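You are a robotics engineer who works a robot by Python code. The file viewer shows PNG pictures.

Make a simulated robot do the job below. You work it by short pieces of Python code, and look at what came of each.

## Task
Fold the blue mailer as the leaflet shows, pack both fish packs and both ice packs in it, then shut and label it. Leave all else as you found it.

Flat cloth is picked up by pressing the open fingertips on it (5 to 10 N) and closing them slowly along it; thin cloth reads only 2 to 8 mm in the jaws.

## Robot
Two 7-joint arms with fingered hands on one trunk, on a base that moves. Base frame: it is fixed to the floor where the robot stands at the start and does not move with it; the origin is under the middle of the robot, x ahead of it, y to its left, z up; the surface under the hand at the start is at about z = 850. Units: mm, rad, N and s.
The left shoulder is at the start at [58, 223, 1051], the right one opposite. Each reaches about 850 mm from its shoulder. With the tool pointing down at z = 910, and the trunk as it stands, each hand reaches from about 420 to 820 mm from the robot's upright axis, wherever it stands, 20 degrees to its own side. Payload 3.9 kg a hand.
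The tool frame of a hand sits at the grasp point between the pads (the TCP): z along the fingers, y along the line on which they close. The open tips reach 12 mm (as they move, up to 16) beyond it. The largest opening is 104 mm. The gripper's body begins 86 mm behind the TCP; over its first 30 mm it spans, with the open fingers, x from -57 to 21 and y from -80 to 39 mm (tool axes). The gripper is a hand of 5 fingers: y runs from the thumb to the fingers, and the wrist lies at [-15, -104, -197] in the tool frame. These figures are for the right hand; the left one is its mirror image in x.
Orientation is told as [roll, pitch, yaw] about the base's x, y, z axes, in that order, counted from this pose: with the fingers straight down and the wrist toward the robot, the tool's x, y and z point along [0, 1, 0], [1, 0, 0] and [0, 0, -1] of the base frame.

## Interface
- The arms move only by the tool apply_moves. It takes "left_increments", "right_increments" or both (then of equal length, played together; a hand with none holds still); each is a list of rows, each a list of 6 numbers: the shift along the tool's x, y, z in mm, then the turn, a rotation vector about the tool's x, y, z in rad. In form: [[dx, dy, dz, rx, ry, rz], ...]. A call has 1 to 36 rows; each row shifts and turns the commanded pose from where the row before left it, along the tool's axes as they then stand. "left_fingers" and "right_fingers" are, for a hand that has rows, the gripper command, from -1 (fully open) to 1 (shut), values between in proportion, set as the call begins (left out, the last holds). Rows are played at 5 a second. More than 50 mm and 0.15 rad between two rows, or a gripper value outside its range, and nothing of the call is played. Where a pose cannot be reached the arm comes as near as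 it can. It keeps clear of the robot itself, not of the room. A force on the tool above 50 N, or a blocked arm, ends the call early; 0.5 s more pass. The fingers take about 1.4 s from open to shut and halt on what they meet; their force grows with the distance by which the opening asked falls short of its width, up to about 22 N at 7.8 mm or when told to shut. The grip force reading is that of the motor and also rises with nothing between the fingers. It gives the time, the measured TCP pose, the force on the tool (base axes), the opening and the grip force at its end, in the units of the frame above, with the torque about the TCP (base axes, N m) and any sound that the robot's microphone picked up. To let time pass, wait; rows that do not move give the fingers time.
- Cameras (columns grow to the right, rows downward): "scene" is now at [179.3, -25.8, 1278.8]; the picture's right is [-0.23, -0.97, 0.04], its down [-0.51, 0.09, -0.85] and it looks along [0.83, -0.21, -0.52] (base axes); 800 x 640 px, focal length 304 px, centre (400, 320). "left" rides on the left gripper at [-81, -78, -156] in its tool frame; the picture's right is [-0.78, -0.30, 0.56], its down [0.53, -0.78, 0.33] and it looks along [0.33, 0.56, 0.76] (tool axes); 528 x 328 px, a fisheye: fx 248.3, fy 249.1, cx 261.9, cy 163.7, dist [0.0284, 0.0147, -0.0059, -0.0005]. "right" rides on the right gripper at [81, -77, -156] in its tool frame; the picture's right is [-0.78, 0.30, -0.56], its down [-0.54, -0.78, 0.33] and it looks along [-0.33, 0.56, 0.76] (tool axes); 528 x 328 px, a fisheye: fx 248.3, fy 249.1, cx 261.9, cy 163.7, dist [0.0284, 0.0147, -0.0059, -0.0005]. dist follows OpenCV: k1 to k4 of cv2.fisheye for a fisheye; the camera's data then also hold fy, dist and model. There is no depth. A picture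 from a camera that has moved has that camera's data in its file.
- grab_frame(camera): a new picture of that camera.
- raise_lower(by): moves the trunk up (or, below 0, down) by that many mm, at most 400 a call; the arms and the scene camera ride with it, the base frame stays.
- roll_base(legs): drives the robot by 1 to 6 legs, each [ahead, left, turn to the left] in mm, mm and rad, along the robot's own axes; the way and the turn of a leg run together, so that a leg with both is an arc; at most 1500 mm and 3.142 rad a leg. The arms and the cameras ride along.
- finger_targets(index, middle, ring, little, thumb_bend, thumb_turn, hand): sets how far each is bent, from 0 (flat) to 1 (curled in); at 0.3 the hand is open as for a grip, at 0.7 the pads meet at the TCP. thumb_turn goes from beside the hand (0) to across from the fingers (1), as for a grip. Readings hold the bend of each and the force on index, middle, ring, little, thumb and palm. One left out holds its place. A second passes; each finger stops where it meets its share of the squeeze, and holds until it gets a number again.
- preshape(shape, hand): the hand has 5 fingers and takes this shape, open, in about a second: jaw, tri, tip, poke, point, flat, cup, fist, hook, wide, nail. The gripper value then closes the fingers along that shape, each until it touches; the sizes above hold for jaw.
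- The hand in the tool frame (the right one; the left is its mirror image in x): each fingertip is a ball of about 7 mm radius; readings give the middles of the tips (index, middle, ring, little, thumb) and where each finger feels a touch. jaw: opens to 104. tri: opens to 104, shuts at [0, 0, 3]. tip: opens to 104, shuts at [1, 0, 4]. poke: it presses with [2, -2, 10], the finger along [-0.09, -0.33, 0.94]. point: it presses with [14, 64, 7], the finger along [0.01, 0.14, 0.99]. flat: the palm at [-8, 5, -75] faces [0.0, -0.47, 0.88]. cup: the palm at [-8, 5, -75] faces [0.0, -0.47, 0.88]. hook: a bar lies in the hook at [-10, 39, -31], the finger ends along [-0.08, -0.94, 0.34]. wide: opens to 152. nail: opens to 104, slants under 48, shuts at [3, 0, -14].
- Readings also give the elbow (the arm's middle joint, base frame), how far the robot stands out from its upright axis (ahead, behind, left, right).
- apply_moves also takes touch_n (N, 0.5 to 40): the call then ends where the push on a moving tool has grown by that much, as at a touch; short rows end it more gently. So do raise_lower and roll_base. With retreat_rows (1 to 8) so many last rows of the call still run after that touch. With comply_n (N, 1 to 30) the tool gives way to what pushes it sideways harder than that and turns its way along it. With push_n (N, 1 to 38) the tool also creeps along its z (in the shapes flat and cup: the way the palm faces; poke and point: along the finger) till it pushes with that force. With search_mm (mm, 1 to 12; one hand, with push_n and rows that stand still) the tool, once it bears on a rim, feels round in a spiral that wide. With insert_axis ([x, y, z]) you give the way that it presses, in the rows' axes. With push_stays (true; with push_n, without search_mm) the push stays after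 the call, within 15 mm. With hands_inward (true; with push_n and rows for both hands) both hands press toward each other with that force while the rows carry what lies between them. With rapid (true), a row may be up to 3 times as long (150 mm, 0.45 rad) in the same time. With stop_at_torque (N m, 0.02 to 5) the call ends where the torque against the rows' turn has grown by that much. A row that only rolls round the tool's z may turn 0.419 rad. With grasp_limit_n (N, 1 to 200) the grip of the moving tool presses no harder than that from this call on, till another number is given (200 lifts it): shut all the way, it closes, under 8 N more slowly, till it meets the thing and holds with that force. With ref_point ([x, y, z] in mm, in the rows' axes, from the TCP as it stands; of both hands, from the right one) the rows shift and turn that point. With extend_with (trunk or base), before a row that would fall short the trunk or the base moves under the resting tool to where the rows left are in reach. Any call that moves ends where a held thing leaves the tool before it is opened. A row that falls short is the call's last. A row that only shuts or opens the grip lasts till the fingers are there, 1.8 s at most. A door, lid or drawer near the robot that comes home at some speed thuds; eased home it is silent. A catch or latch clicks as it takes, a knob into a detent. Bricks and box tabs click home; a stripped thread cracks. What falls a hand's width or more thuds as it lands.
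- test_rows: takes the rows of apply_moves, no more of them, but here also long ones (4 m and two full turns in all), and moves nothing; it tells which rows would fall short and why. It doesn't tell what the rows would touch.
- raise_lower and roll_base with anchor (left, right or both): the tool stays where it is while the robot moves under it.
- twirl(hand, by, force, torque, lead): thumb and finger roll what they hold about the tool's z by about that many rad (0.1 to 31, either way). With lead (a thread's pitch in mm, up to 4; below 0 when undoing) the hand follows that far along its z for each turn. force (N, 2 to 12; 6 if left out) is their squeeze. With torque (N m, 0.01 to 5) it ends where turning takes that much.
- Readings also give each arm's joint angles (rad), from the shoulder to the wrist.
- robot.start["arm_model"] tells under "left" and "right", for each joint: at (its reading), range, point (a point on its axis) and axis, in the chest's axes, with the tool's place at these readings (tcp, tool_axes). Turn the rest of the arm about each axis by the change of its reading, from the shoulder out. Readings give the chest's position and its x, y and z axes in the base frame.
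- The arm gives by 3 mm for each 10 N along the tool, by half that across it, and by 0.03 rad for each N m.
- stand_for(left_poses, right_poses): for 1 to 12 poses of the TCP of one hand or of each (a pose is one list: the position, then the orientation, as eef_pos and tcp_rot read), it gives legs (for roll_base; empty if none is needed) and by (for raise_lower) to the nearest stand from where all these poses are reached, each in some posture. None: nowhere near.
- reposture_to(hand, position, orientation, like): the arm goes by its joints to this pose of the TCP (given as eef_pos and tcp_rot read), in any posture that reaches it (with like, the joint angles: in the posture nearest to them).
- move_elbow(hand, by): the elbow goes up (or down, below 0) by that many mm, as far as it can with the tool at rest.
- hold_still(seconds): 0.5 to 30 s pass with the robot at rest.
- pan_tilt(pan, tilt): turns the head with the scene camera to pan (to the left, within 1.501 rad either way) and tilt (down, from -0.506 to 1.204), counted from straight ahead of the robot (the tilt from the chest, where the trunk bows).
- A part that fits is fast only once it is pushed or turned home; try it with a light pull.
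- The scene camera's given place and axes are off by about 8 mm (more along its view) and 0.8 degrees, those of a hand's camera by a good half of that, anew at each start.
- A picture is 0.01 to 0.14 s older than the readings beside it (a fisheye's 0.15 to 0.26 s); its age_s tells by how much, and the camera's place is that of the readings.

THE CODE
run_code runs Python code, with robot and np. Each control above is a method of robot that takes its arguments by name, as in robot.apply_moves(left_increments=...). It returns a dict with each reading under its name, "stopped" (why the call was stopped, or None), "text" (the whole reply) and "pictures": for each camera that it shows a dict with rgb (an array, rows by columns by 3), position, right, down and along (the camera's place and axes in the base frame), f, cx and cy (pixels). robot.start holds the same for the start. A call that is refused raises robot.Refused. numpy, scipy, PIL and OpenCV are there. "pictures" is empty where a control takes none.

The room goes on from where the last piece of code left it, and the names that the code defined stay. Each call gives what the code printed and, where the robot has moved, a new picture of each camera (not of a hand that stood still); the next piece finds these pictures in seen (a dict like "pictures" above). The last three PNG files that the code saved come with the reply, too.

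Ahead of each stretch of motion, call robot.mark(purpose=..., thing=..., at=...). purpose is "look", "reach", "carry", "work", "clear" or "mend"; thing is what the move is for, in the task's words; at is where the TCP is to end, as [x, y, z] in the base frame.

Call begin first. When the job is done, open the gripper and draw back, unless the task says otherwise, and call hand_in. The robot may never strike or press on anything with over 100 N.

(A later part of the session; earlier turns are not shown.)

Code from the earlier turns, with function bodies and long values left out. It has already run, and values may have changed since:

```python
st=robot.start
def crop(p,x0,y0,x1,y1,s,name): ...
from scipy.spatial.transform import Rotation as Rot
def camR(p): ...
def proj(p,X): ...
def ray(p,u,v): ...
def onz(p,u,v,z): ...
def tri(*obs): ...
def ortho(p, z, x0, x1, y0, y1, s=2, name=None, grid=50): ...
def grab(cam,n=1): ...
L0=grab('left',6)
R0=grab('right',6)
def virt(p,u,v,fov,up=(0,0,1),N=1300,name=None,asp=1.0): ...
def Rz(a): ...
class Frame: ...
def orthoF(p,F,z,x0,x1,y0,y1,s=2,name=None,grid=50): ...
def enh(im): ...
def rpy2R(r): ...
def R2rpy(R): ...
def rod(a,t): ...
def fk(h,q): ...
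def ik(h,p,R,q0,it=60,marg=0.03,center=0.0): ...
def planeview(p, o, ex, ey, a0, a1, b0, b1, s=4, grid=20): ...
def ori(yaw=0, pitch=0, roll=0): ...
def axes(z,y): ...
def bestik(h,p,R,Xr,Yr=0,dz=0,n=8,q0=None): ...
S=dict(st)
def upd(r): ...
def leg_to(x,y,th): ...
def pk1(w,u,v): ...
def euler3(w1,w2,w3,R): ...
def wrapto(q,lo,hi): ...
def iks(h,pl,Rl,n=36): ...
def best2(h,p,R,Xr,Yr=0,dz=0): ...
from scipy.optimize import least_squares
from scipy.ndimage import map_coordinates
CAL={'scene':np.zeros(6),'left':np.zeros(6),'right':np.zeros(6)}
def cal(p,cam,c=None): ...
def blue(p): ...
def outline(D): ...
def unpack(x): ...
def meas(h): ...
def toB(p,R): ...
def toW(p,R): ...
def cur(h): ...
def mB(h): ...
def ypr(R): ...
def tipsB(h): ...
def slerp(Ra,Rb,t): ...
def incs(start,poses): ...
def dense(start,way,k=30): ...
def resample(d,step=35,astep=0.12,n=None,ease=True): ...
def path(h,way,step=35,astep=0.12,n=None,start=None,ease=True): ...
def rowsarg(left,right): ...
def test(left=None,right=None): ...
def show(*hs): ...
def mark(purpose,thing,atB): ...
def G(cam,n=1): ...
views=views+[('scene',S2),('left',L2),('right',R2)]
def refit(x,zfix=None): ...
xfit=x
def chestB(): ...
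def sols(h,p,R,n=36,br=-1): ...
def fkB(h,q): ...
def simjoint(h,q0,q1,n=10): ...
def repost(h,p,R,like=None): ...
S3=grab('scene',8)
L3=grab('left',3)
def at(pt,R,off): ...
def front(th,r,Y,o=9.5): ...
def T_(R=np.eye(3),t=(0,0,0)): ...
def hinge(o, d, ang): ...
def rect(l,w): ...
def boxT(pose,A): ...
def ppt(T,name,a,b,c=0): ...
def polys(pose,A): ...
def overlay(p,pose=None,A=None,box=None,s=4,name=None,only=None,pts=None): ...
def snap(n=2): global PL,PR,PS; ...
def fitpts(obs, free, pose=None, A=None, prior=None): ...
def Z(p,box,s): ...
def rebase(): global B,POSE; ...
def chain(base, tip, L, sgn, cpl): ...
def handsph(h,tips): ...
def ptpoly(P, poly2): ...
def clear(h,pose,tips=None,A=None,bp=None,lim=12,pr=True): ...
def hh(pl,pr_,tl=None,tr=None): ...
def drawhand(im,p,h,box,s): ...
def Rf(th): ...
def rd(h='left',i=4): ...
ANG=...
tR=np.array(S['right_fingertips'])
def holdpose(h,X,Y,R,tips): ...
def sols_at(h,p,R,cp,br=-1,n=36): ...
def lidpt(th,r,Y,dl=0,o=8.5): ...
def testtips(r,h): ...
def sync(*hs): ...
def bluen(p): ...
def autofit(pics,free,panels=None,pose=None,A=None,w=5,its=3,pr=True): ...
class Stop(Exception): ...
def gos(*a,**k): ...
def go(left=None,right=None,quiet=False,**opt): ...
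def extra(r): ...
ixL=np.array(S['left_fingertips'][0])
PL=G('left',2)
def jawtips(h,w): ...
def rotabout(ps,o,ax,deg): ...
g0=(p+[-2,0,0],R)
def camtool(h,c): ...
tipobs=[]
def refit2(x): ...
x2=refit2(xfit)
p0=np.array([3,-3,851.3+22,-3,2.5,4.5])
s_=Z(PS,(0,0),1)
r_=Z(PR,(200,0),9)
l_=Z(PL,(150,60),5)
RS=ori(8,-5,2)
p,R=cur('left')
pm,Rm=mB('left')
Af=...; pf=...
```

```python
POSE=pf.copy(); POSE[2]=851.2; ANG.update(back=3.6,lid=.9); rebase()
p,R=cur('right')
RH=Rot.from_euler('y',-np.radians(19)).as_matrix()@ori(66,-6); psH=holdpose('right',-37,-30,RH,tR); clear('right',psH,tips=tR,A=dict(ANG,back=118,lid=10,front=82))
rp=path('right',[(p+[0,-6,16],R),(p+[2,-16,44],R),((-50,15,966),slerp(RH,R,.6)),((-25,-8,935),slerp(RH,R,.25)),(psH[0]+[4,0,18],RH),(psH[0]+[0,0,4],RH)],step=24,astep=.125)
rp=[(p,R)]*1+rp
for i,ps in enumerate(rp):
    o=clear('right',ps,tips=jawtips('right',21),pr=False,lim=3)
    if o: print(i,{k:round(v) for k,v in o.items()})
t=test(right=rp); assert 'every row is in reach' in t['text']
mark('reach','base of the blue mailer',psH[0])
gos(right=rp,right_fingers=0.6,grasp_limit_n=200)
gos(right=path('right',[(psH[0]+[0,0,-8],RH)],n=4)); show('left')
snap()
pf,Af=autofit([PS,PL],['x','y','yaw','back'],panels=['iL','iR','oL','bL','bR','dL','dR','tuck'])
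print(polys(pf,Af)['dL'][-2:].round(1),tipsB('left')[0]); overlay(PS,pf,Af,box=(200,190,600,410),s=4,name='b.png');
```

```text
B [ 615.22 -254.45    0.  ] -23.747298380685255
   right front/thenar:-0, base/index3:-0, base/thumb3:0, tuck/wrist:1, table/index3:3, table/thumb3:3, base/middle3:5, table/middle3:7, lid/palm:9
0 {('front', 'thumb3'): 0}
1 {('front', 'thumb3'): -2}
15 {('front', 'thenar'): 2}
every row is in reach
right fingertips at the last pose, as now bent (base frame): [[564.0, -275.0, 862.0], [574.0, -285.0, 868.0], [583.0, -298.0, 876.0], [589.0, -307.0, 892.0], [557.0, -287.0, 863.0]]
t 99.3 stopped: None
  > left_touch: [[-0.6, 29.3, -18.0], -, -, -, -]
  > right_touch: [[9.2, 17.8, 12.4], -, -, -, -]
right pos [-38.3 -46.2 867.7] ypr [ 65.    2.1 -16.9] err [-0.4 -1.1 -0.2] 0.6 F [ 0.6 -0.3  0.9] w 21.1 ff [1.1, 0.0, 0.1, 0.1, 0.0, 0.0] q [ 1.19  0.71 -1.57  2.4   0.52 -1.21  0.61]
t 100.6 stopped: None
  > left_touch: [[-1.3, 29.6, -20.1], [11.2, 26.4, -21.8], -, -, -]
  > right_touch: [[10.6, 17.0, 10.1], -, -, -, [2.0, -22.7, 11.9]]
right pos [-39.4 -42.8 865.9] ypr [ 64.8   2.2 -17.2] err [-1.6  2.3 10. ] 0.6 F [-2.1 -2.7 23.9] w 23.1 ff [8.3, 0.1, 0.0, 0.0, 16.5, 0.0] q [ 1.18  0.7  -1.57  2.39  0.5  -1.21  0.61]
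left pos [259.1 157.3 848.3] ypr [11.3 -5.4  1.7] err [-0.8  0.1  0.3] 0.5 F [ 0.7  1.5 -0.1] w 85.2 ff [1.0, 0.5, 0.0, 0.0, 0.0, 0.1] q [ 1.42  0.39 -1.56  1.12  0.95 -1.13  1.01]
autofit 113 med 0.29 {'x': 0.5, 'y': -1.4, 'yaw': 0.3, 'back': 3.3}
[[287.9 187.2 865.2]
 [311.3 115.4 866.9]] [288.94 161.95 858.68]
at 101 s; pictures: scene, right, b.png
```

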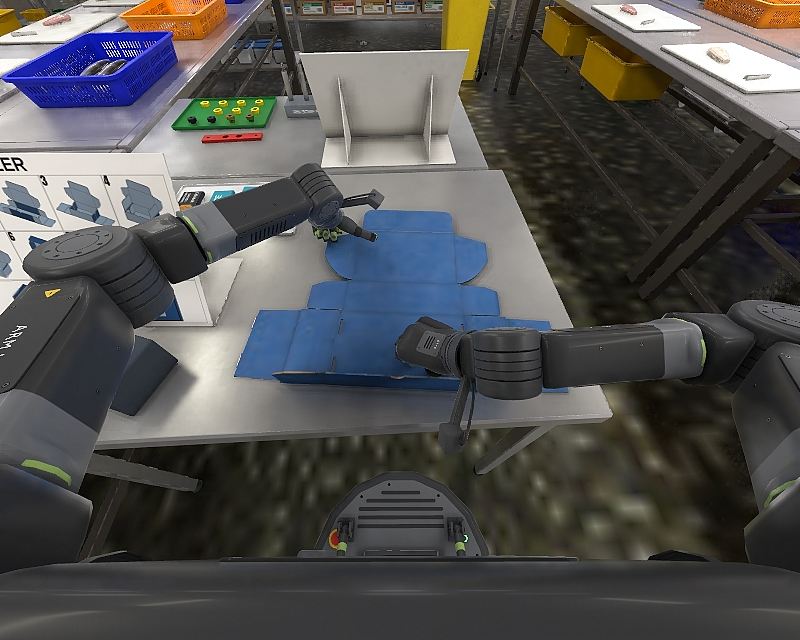

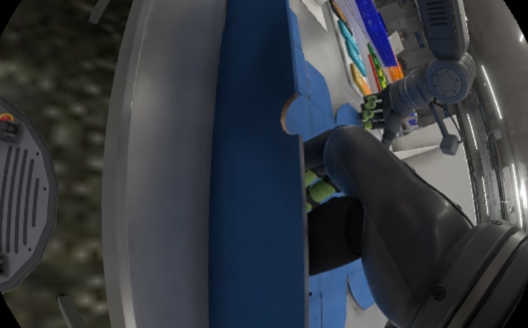

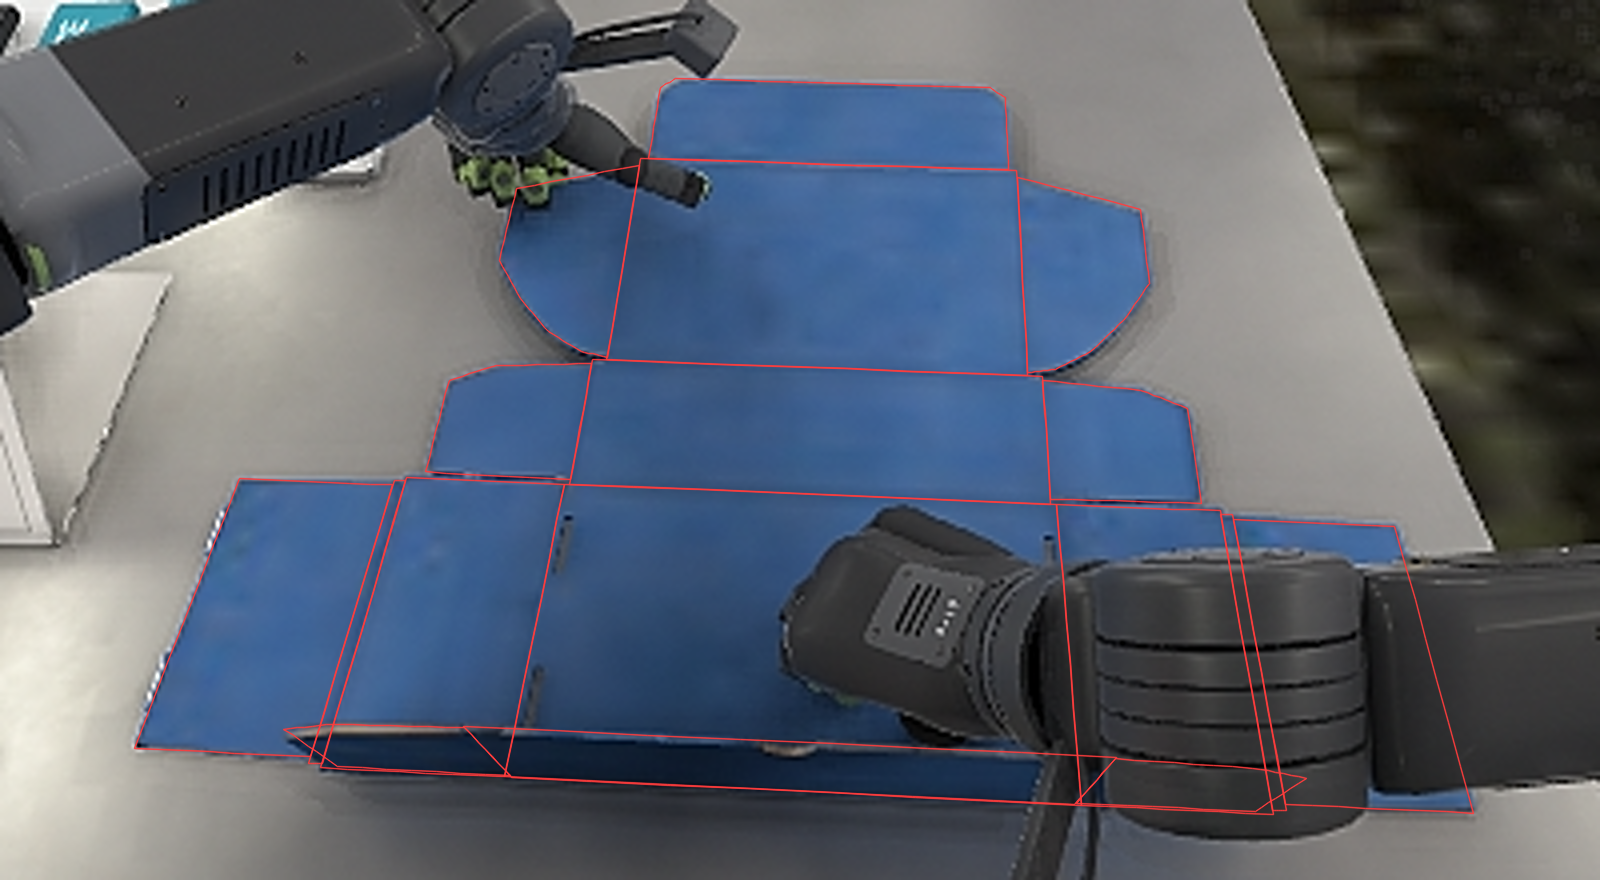

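```python
POSE=pf.copy(); rebase()
def lidpose(th,r=207,Y=160,off=None,yaw=None,pitch=None):
    yw=np.interp(th,[3,30,60,90],[11,4,-4,-15]) if yaw is None else yaw; pt=np.interp(th,[3,30,60,90],[-5,-10,-6,0]) if pitch is None else pitch
    return at(lidpt(th,r,Y,np.interp(th,[3,25],[1,12]),8.0),ori(yw,pt,2),ixL if off is None else off)
print(lidpose(3.5)[0],cur('left')[0])
for th in (15,30,45,60,75,85): clear('left',lidpose(th),A=dict(ANG,back=th,lid=12))
lp=path('left',[lidpose(t) for t in (5,10,15,20,25,30,35,40,45)],step=14)
t=test(left=lp); assert 'every row is in reach' in t['text']
mark('work','back wall of the blue mailer',lp[-1][0])
gos(left=lp); show('right')
snap()
pf,Af=autofit([PS,PL],['back','lid','dL'],panels=['bL','bR','dL','dR','tuck'],A=dict(ANG,back=45,lid=8,dL=5),w=9)
print(polys(pf,Af)['dL'][-2:].round(1),tipsB('left')[0]); overlay(PS,pf,Af,box=(200,150,600,410),s=3.5,name='b.png');
```

```text
B [ 615.06 -255.97    0.  ] -23.41494866847389
[258.74 155.54 847.61] [260.37 157.1  847.98]
   left dL/middle2:-9, dL/middle1:-7, dL/ring1:-6, dL/ring2:-6, dL/middle3:1, dL/ring3:11, dL/little1:11, dL/little2:11, dL/index3:11
   left dL/middle1:-6, dL/middle2:-6, dL/index3:1, dL/ring1:4, dL/ring2:4
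   left dL/middle1:-5, dL/middle2:-5, dL/index3:1, dL/ring1:5, dL/ring2:5
   left dL/middle1:-2, dL/middle2:-2, dL/index3:1, dL/ring1:7, dL/ring2:7, dL/middle3:10
   left dL/middle2:-1, dL/middle1:0, dL/index3:1, dL/ring1:9, dL/ring2:9, dL/middle3:9
   left dL/middle2:1, dL/index3:1, dL/middle1:2, dL/middle3:9, dL/ring1:11, dL/ring2:11
every row is in reach
left fingertips at the last pose, as now bent (base frame): [[875.0, -195.0, 1009.0], [853.0, -176.0, 1048.0], [858.0, -160.0, 1057.0], [862.0, -150.0, 1063.0], [803.0, -253.0, 1047.0]]
t 103.8 stopped: None
  > left_touch: [[-2.5, 25.1, -14.9], -, -, -, -]
  > right_touch: [[9.2, 13.4, 10.9], -, -, -, [3.3, -16.4, 11.1]]
left pos [ 183.9  160.2 1000.3] ypr [ 0.3 -8.3  1.7] err [ 0.3 -0.7  0.1] 0.5 F [ 1.2  1.  -1.3] w 86.2 ff [1.8, 0.0, 0.0, 0.1, 0.0, 0.0] q [ 1.66  0.6  -1.46  1.54  1.19 -1.4   0.88]
right pos [-38.2 -39.1 865.9] ypr [ 64.9   3.2 -17. ] err [ 0.4  4.3 10. ] 1.4 F [-0.   2.4 19. ] w 20.8 ff [16.2, 0.0, 0.0, 0.0, 3.1, 0.0] q [ 1.18  0.71 -1.57  2.39  0.49 -1.19  0.61]
autofit 89 med 0.4 {'back': 47.9, 'lid': 3.1, 'dL': 9.8}
[[ 205.4  185.9 1018.4]
 [ 229.4  115.  1028.6]] [ 215.48  158.34 1007.59]
at 104 s; pictures: scene, left, b.png
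```

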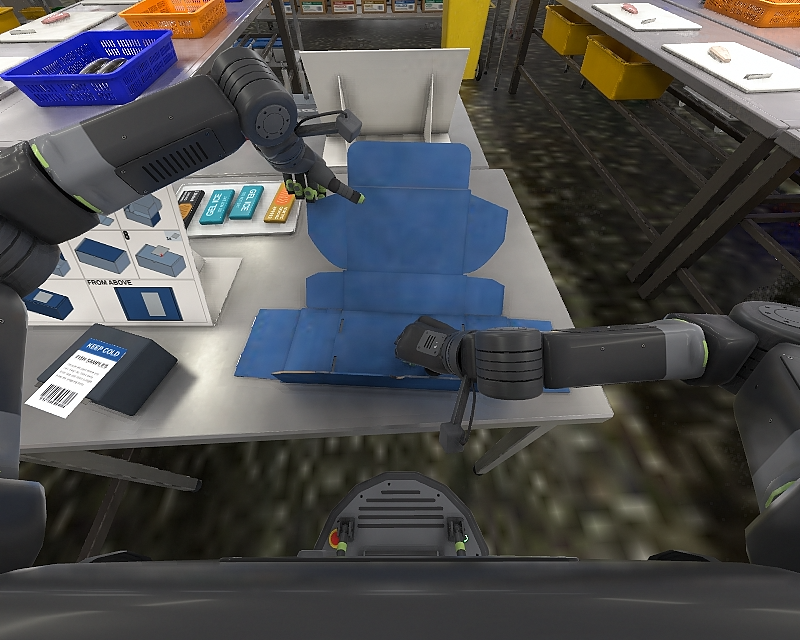

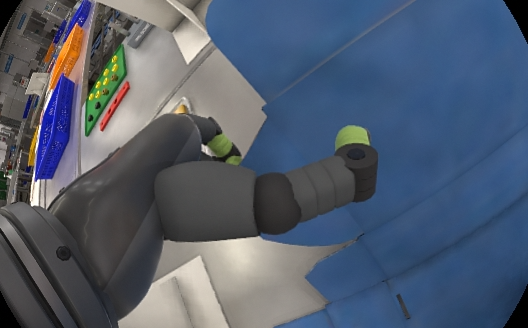

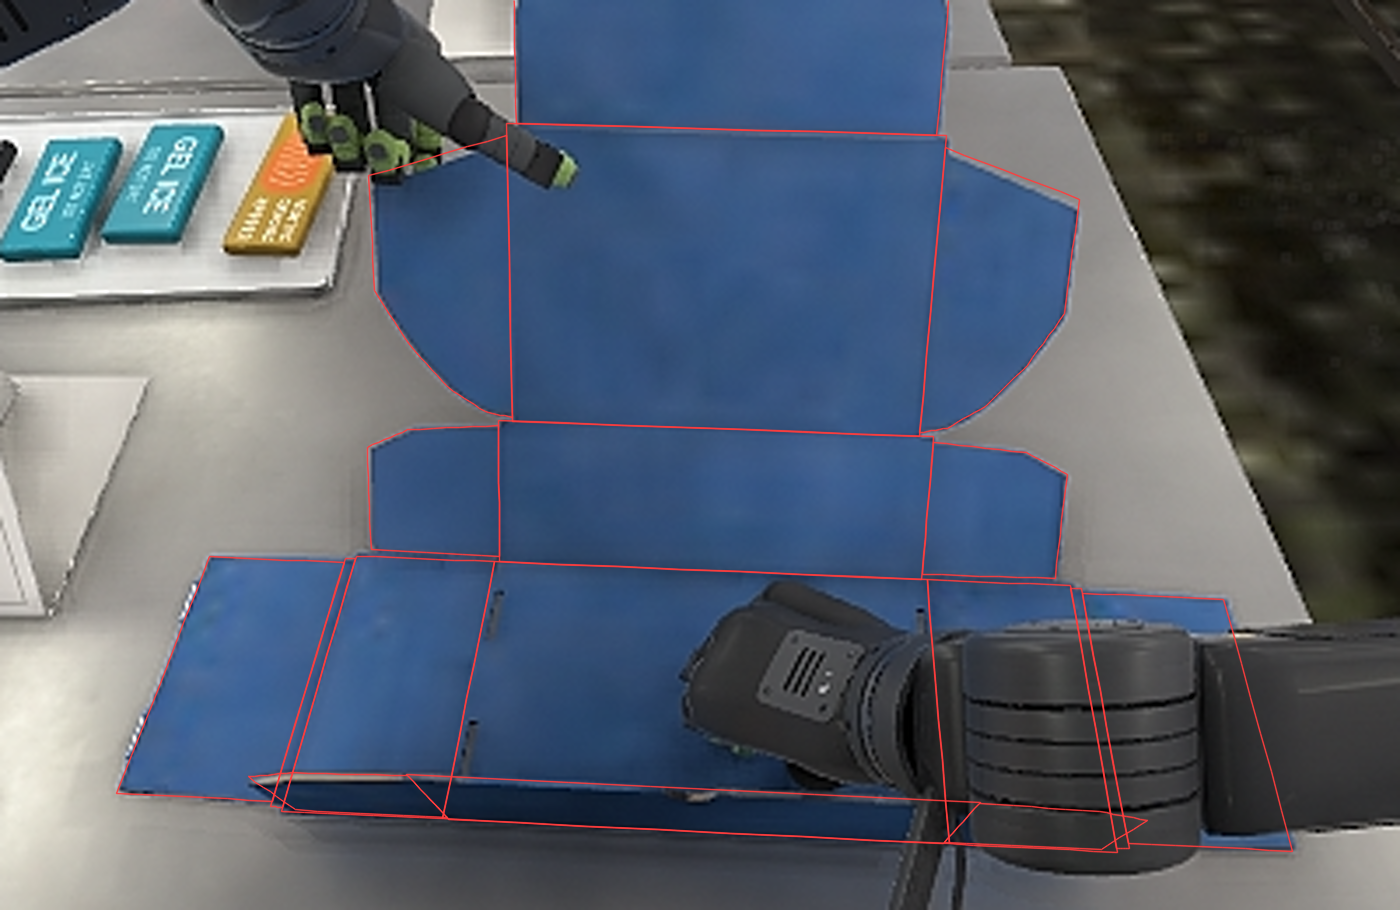

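```python
def lidpose(th,r=207,Y=160,off=None,yaw=None,pitch=None,dl=8,roll=2):
    yw=np.interp(th,[3,30,60,90],[11,4,-4,-15]) if yaw is None else yaw; pt=np.interp(th,[3,30,60,90],[-5,-10,-6,0]) if pitch is None else pitch
    return at(lidpt(th,r,Y,dl,8.0),ori(yw,pt,roll),ixL if off is None else off)
tipO=np.array([[-0.3,57.9,2.1],[8.9,-3.1,-45.9],[25.1,-6.5,-53.0],[36.5,-8.9,-56.6],[0.3,-58.9,2.4]]); ixO=tipO[0]
def lidO(th): return lidpose(th,r=np.interp(th,[88,115,135],[196,192,188]),Y=np.interp(th,[88,115,135],[158,150,142]),off=ixO,yaw=np.interp(th,[88,100,115,135],[-30,-55,-78,-88]),pitch=np.interp(th,[88,135],[0,6]),roll=0)
l1=path('left',[lidpose(t) for t in (55,65,75,82)],step=18)
l2=path('left',[lidO(88)],n=5,start=l1[-1],ease=False)
l3=path('left',[lidO(t) for t in (94,100,107,114)],step=14,start=l2[-1])
for th in (88,100,114,125,135):
    print(th,hh(lidO(th),mB('right'),tl=tipO)); clear('left',lidO(th),tips=tipO,A=dict(ANG,back=th,lid=4,dL=8))
clear('right',mB('right'),A=dict(ANG,back=116,lid=4))
t=test(left=l1+l2+l3+path('left',[lidO(t) for t in (120,128,135)],step=20,start=l3[-1]))
```

```text
88 (202, 'index3', 'palm')
   left dL/index3:-2, dL/index2:-1, dL/index1:6, dL/middle1:10, dL/middle2:10
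100 (183, 'index3', 'palm')
   left dL/index3:-3, dL/index2:1, dL/index1:6, dL/middle1:7, dL/middle2:7
114 (160, 'index3', 'palm')
   left dL/index3:-3, dL/index2:3, dL/index1:10
125 (141, 'index3', 'palm')
   left dL/index3:-4, dL/index2:5
135 (129, 'index3', 'palm')
   left dL/index3:-4, dL/index2:7
   right front/thenar:1, base/index3:2, base/thumb3:3, table/index3:5, table/thumb3:6, base/middle3:6, table/middle3:9, front/thumb2:11
every row is in reach
left fingertips at the last pose, as now bent (base frame): [[628.0, -76.0, 991.0], [651.0, -45.0, 1022.0], [668.0, -47.0, 1029.0], [678.0, -49.0, 1035.0], [572.0, 2.0, 1020.0]]
at 104 s; pictures: scene
```

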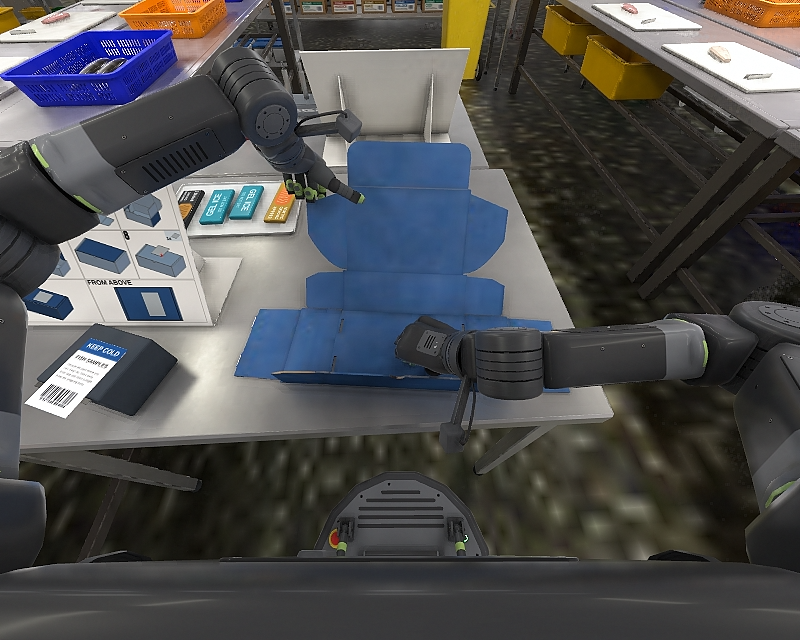

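```python
l3=path('left',[lidO(t) for t in (94,100,107,114,118)],step=14,start=l2[-1])
mark('work','back wall of the blue mailer',l3[-1][0])
gos(left=l1); gos(left=l2,left_fingers=-1); gos(left=l3); show('right'); print(S['left_fingertips'],S['left_elbow'])
snap()
pf,Af=autofit([PS,PL],['x','y','yaw'],panels=['iL','iR','oL','oR'])
pf,Af=autofit([PS,PL],['back','lid','dL'],panels=['bL','bR','dL','dR','tuck'],pose=pf,A=dict(ANG,back=118,lid=4,dL=7),w=9)
overlay(PS,pf,Af,box=(180,150,620,450),s=3.5,name='b.png');overlay(PL,pf,Af,s=3,name='a.png');
```

```text
t 106.6 stopped: None
  > left_touch: [[-2.5, 23.8, -12.9], -, -, -, -]
  > right_touch: [[8.5, 13.3, 10.9], -, -, -, [3.6, -16.2, 11.6]]
left pos [  72.7  166.5 1045.1] ypr [-12.   -1.6   1.7] err [ 0.4 -0.3  0.4] 0.3 F [ 0.7  0.4 -1. ] w 85.7 ff [1.3, 0.0, 0.0, 0.0, 0.1, 0.0] q [ 1.72  0.89 -1.38  2.07  1.24 -1.42  0.92]
t 108.1 stopped: None
  > left_touch: [[-8.5, 44.1, -14.5], -, -, -, -]
  > right_touch: [[9.1, 14.5, 10.3], -, -, -, [2.8, -17.2, 11.0]]
left pos [  29.6  185.2 1049.8] ypr [-29.6   0.3  -0.3] err [ 0.7 -2.   0.5] 0.6 F [1.  0.3 0.2] w 89.9 ff [1.1, 0.0, 0.0, 0.0, 0.0, 0.0] q [ 1.67  1.09 -1.32  2.17  1.44 -1.24  0.55]
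t 110.4 stopped: None
  > left_touch: [[-5.8, 47.9, 7.3], -, -, -, -]
  > right_touch: [[9.3, 14.4, 10.7], -, -, -, [3.4, -17.4, 11.1]]
left pos [ -26.8  205.6 1016. ] ypr [-79.4   4.4  -0.1] err [-0.2 -0.2  1.2] 0.5 F [1.  0.7 0.5] w 89.6 ff [1.1, 0.0, 0.0, 0.0, 0.0, 0.0] q [ 1.45  1.24 -1.22  2.06  2.04 -1.18 -0.67]
right pos [-38.5 -39.4 866. ] ypr [ 64.8   3.2 -17.3] err [ 0.1  4.  10.1] 1.3 F [ 1.4  0.6 17.8] w 21.1 ff [15.3, 0.0, 0.1, 0.0, 3.1, 0.1] q [ 1.18  0.71 -1.57  2.39  0.49 -1.19  0.61]
[[-1.1, 48.1, 5.0], [9.5, -4.1, -47.5], [25.3, -6.9, -55.0], [37.9, -8.4, -61.6], [0.2, -59.2, 1.9]] [578.9, 318.9, 1145.7]
autofit 47 med 0.47 {'x': 1.0, 'y': -1.4, 'yaw': 0.0}
autofit 6 med 0.21 {'back': 128.3, 'lid': -8.1, 'dL': -4.8}
at 112 s; pictures: scene, left, b.png, a.png
```

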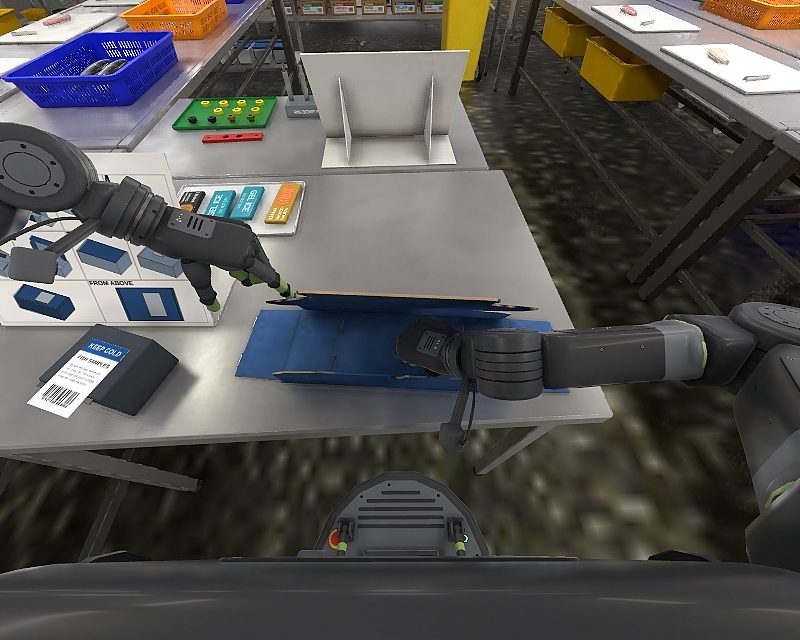

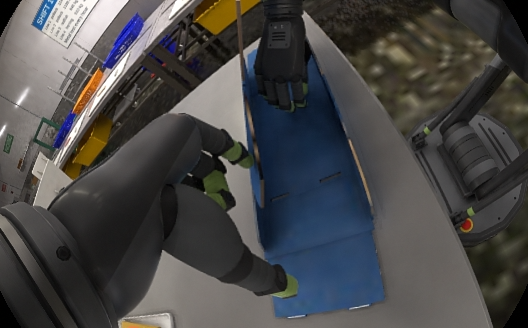

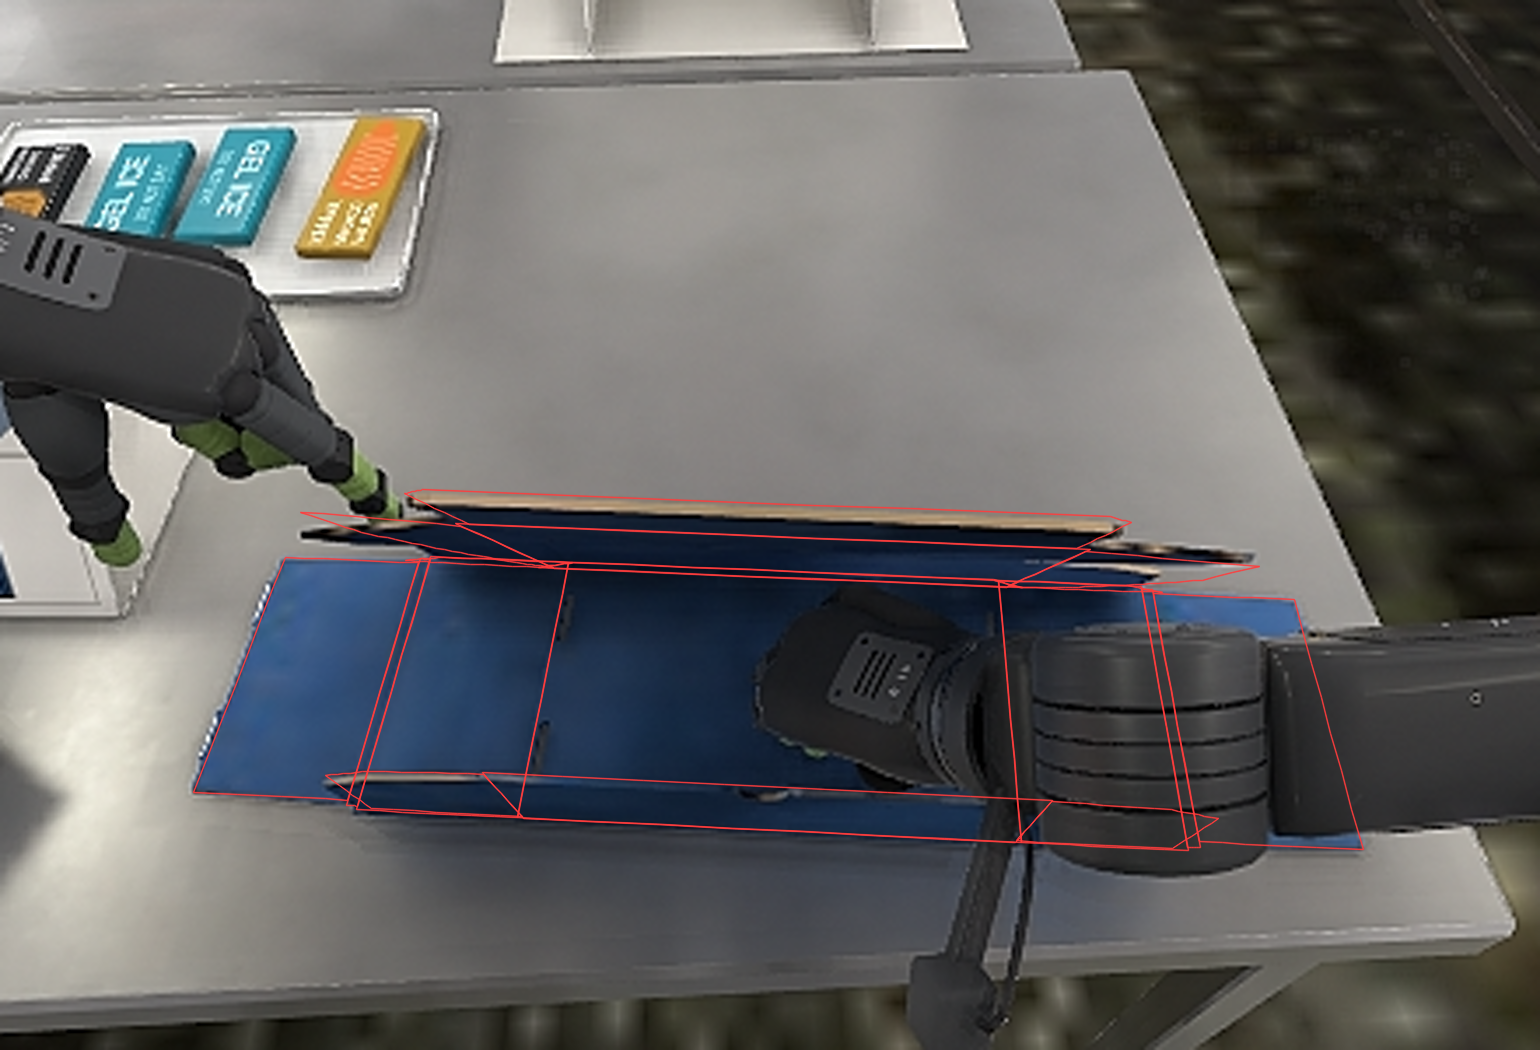

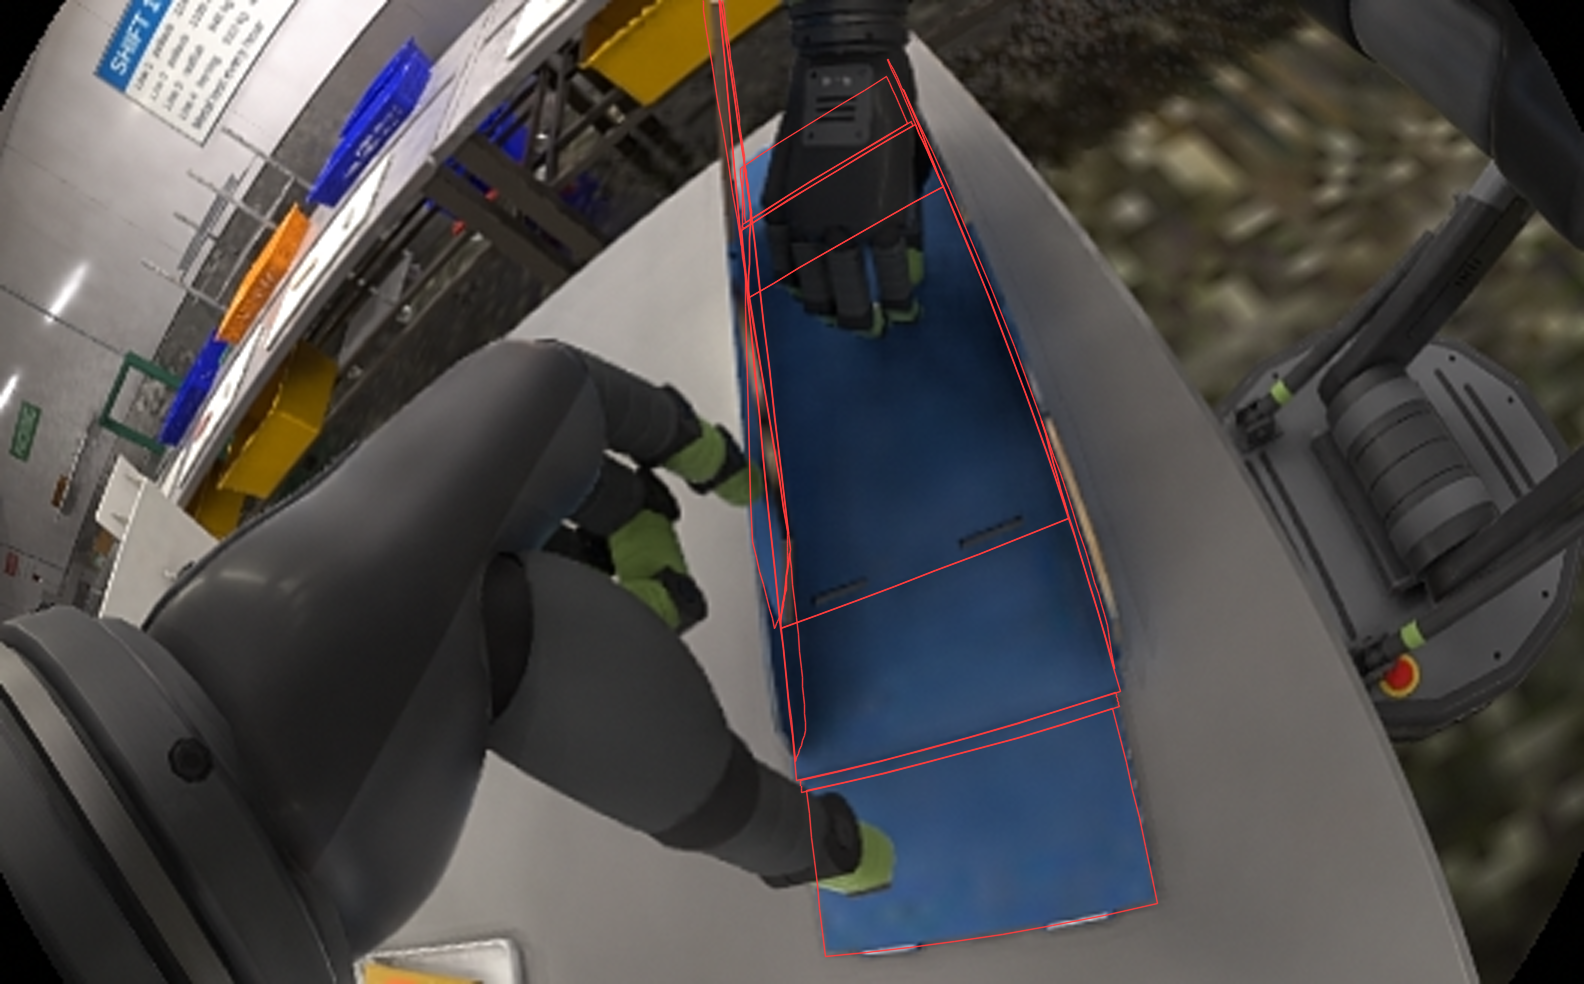

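```python
s_=Z(PS,(180,150),3.5); POSE=pf.copy()
_,Af=fitpts([s_(412,497,'tuck',73,101),s_(1118,525,'tuck',73,-101),s_(1254,557,'dR',72,127),s_(1158,576,'bR',76,64),s_(302,535,'dL',72,-127)],['back','lid','dL'],A=dict(ANG,back=119,lid=3,dL=7))
ANG=Af; rebase()
p,R=mB('right'); RH2=ori(85,4,0); t29=jawtips('right',29); psH2=holdpose('right',-22,-240,RH2,t29)
Rl=Rot.from_euler('y',-np.radians(17)).as_matrix()@ori(78,-2)
rp=path('right',[(p+[1,-2,9],R),((-36,-110,878),Rl),((-34,-200,878),Rl),(psH2[0]+[0,0,12],RH2),(psH2[0]+[0,0,-1],RH2)],step=32)
for i,ps in enumerate(rp):
    o=clear('right',ps,tips=t29,pr=False,lim=4)
    if o: print(i,{k:round(v) for k,v in o.items()})
clear('right',psH2,tips=t29,A=dict(ANG,back=136,lid=6))
t=test(right=rp)
```

```text
{'back': 120.9, 'lid': 2.6, 'dL': 5.3} res [2.8 2.1 1.7 1.5 0.9]
B [ 615.41 -257.66    0.  ] -23.41176115215865
0 {('front', 'thenar'): 1}
1 {('lid', 'little1'): 3, ('lid', 'palm'): 3}
2 {('lid', 'little1'): 3, ('lid', 'palm'): 3}
3 {('lid', 'little1'): 2, ('lid', 'palm'): 2, ('dR', 'palm'): 3, ('dR', 'flange'): 3}
4 {('dR', 'little1'): 2, ('dR', 'palm'): 2}
5 {('dR', 'little1'): 1, ('dR', 'palm'): 1}
6 {('dR', 'little1'): -4, ('dR', 'palm'): -5}
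7 {('dR', 'little1'): 3, ('dR', 'palm'): -2}
9 {('oR', 'index3'): 2, ('oR', 'middle3'): 2, ('iR', 'thumb3'): -1, ('table', 'thumb3'): 2}
   right dR/palm:-5, bR/little2:-5, dR/index1:-2, bR/little3:-1, iR/thumb3:-0, bR/little1:1, table/thumb3:3, dR/middle1:3, oR/middle3:3
every row is in reach
right fingertips at the last pose, as now bent (base frame): [[512.0, -435.0, 861.0], [528.0, -439.0, 860.0], [543.0, -447.0, 864.0], [556.0, -452.0, 876.0], [504.0, -461.0, 860.0]]
at 114 s; pictures: scene
```

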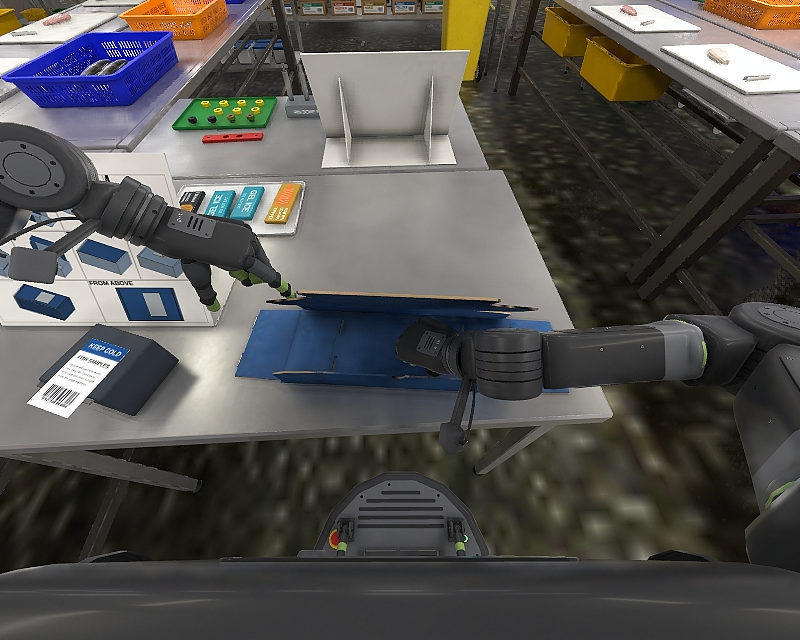

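```python
RH2=ori(86,3,0); psH2=holdpose('right',-28,-274,RH2,t29)
Rl=Rot.from_euler('y',-np.radians(18)).as_matrix()@ori(80,-2)
rp=path('right',[(p+[0,-2,8],R),((-41,-110,875),Rl),((-41,-222,875),Rl),(psH2[0]+[0,0,9],RH2),(psH2[0]+[0,0,0],RH2)],step=34)
for i,ps in enumerate(rp):
    o=clear('right',ps,tips=t29,pr=False,lim=2)
    if o: print(i,{k:round(v) for k,v in o.items()})
clear('right',psH2,tips=t29,A=dict(ANG,back=136,lid=6))
rp+=[(psH2[0]+[0,0,-4],RH2),(psH2[0]+[0,0,-8],RH2)]
mark('reach','right side panel of the blue mailer',psH2[0])
r=go(right=rp,right_fingers=0.45); show('left')
snap()
pf,Af=autofit([PS,PL],['x','y','yaw'],panels=['iL','iR','oL','oR'],w=8)
overlay(PS,pf,Af,box=(180,150,620,450),s=3.5,name='b.png');
```

```text
0 {('front', 'thenar'): 0}
10 {('iR', 'thumb3'): 0}
   right iR/thumb3:-0, iR/middle3:2, table/thumb3:3, iR/index3:3, table/middle3:5, table/index3:6, iR/ring3:6, table/ring3:9, sR/index3:11
t 117.3 stopped: None
  > left_touch: [[-5.4, 49.1, 7.9], -, -, -, -]
  > right_touch: [-, -, -, -, [3.9, -24.0, 10.8]]
right pos [ -26.  -250.1  865.3] ypr [85.4  2.8  0.2] err [0.4 1.7 8.3] 0.7 F [ 0.4 -3.2 24.8] w 30.2 ff [0.0, 0.0, 0.0, 0.1, 24.5, 0.0] q [ 1.35  1.36 -1.61  2.04  1.98 -0.87 -1.02]
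left pos [ -28.4  206.3 1015.9] ypr [-79.1   4.3  -0.1] err [-0.8 -1.   1.1] 0.6 F [0.6 0.6 0.7] w 91.3 ff [0.8, 0.0, 0.0, 0.0, 0.1, 0.1] q [ 1.44  1.24 -1.22  2.06  2.04 -1.18 -0.66]
autofit 56 med 0.56 {'x': -2.5, 'y': -0.5, 'yaw': 1.2}
at 119 s; pictures: scene, right, b.png
```

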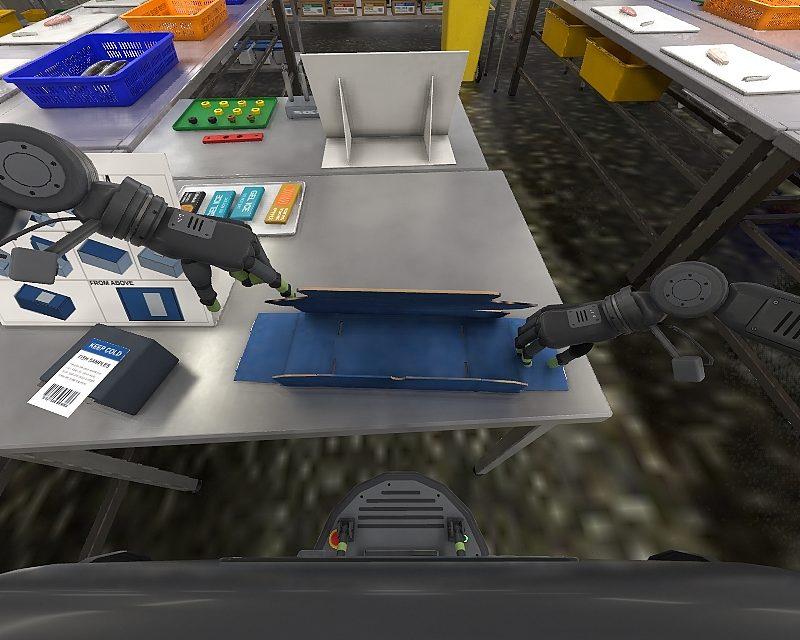

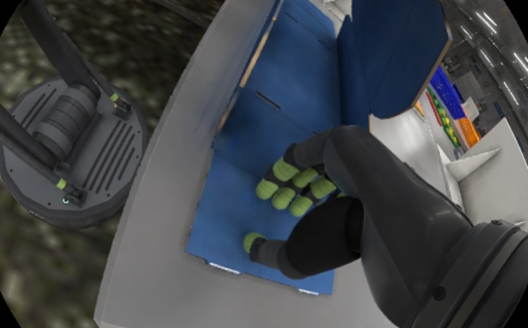

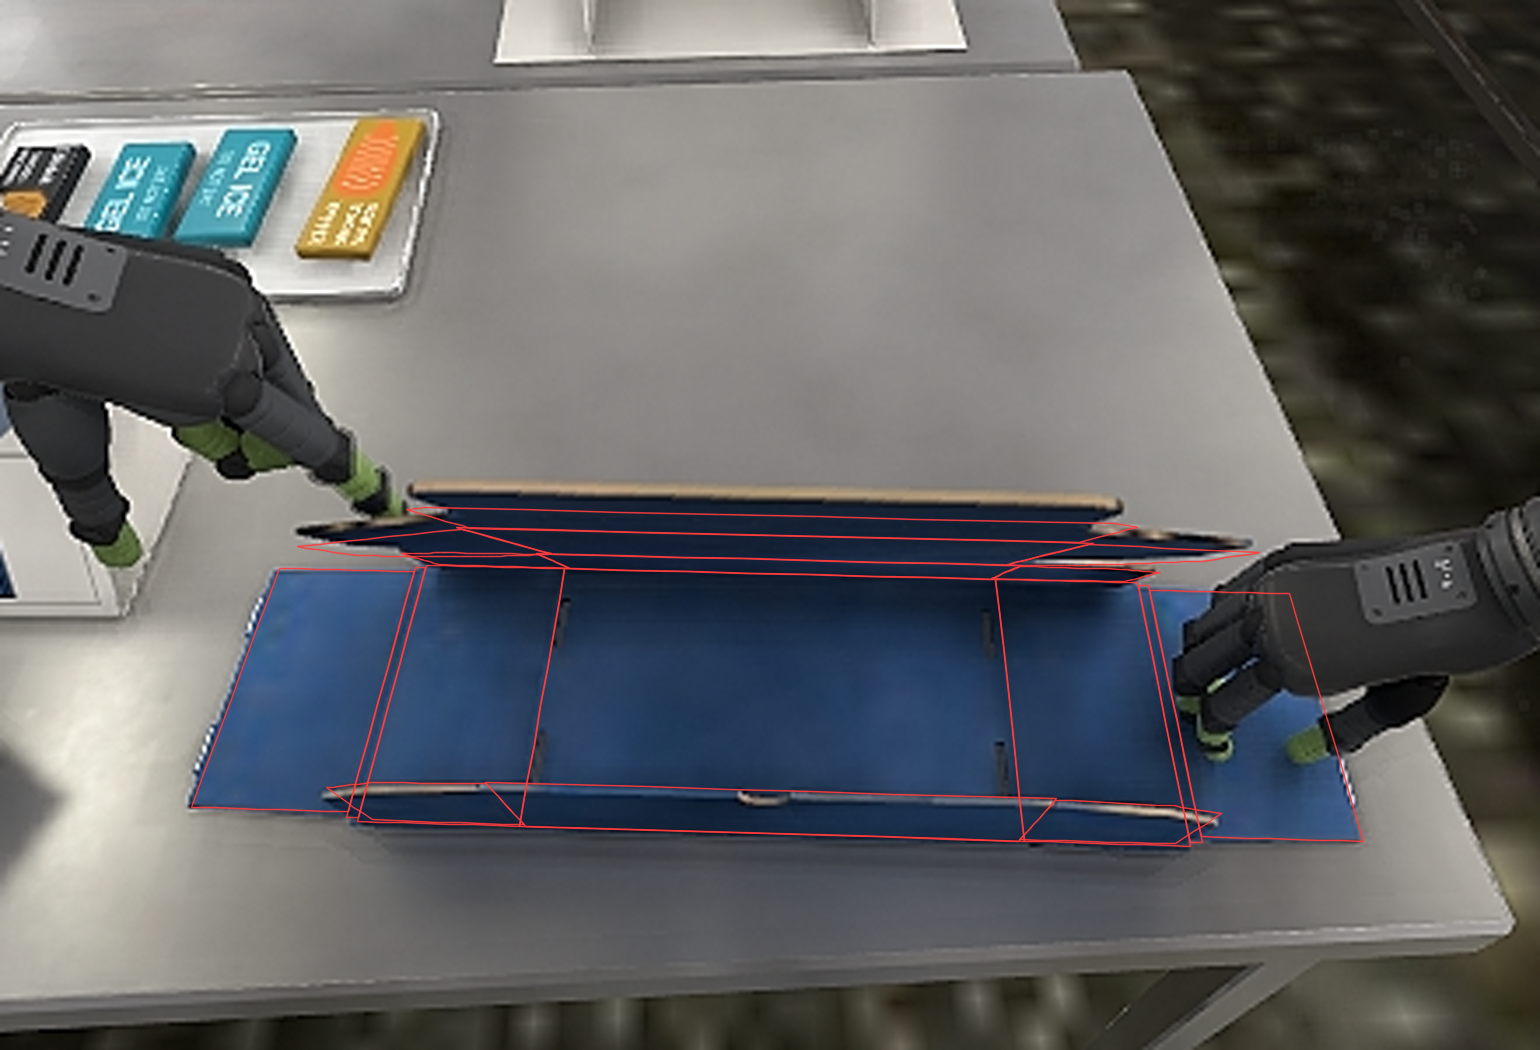

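```python
POSE=pf.copy(); rebase(); sync('left')
ixO=np.array(S['left_fingertips'][0]); print(tipsB('left')[0],lidpt(119,192,155,5,8))
def lidO(th,r=None): return lidpose(th,r=np.interp(th,[88,119,135],[192,190,186]) if r is None else r,Y=np.interp(th,[88,119,135],[160,156,148]),off=ixO,yaw=np.interp(th,[70,100,119,135],[-60,-70,-80,-86]),pitch=np.interp(th,[88,135],[2,6]),roll=0,dl=6)
lp=path('left',[lidO(t) for t in (123,127,131,134.5)],step=11)
mark('work','back wall of the blue mailer',lp[-1][0])
gos(left=lp)
snap(1); pf,Af=autofit([PS,PL,PR],['x','y','yaw'],panels=['iL','iR'],w=8)
pf,Af=autofit([PS,PL,PR],['back','lid','dL'],panels=['bL','bR','dL','dR','tuck'],pose=pf,A=dict(ANG,back=134,lid=4,dL=6),w=6)
overlay(PS,pf,Af,box=(180,150,620,450),s=3.5,name='b.png'); overlay(PR,pf,Af,s=3,name='a.png');
```

```text
B [ 612.92 -257.08    0.  ] -22.228545896770296
[ -13.64  158.61 1014.59] (np.float64(-14.633307661541433), 155, np.float64(1018.386492194251))
t 123.4 stopped: None
  > left_touch: [[-4.2, 50.8, 9.5], -, -, -, -]
  > right_touch: [-, -, -, -, [3.8, -24.4, 11.7]]
left pos [-55.7 197.7 982.2] ypr [-86.    5.8   0.1] err [0.4 0.3 0.4] 0.3 F [ 0.7 -0.2  0.4] w 91.2 ff [0.8, 0.1, 0.0, 0.0, 0.1, 0.0] q [ 1.35  1.3  -1.23  2.16  2.06 -1.11 -0.78]
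autofit 54 med 0.53 {'x': 0.3, 'y': 3.6, 'yaw': 0.1}
autofit 38 med 0.44 {'back': 133.7, 'lid': 4.9, 'dL': 6.0}
at 124 s; pictures: scene, left, b.png, a.png
```

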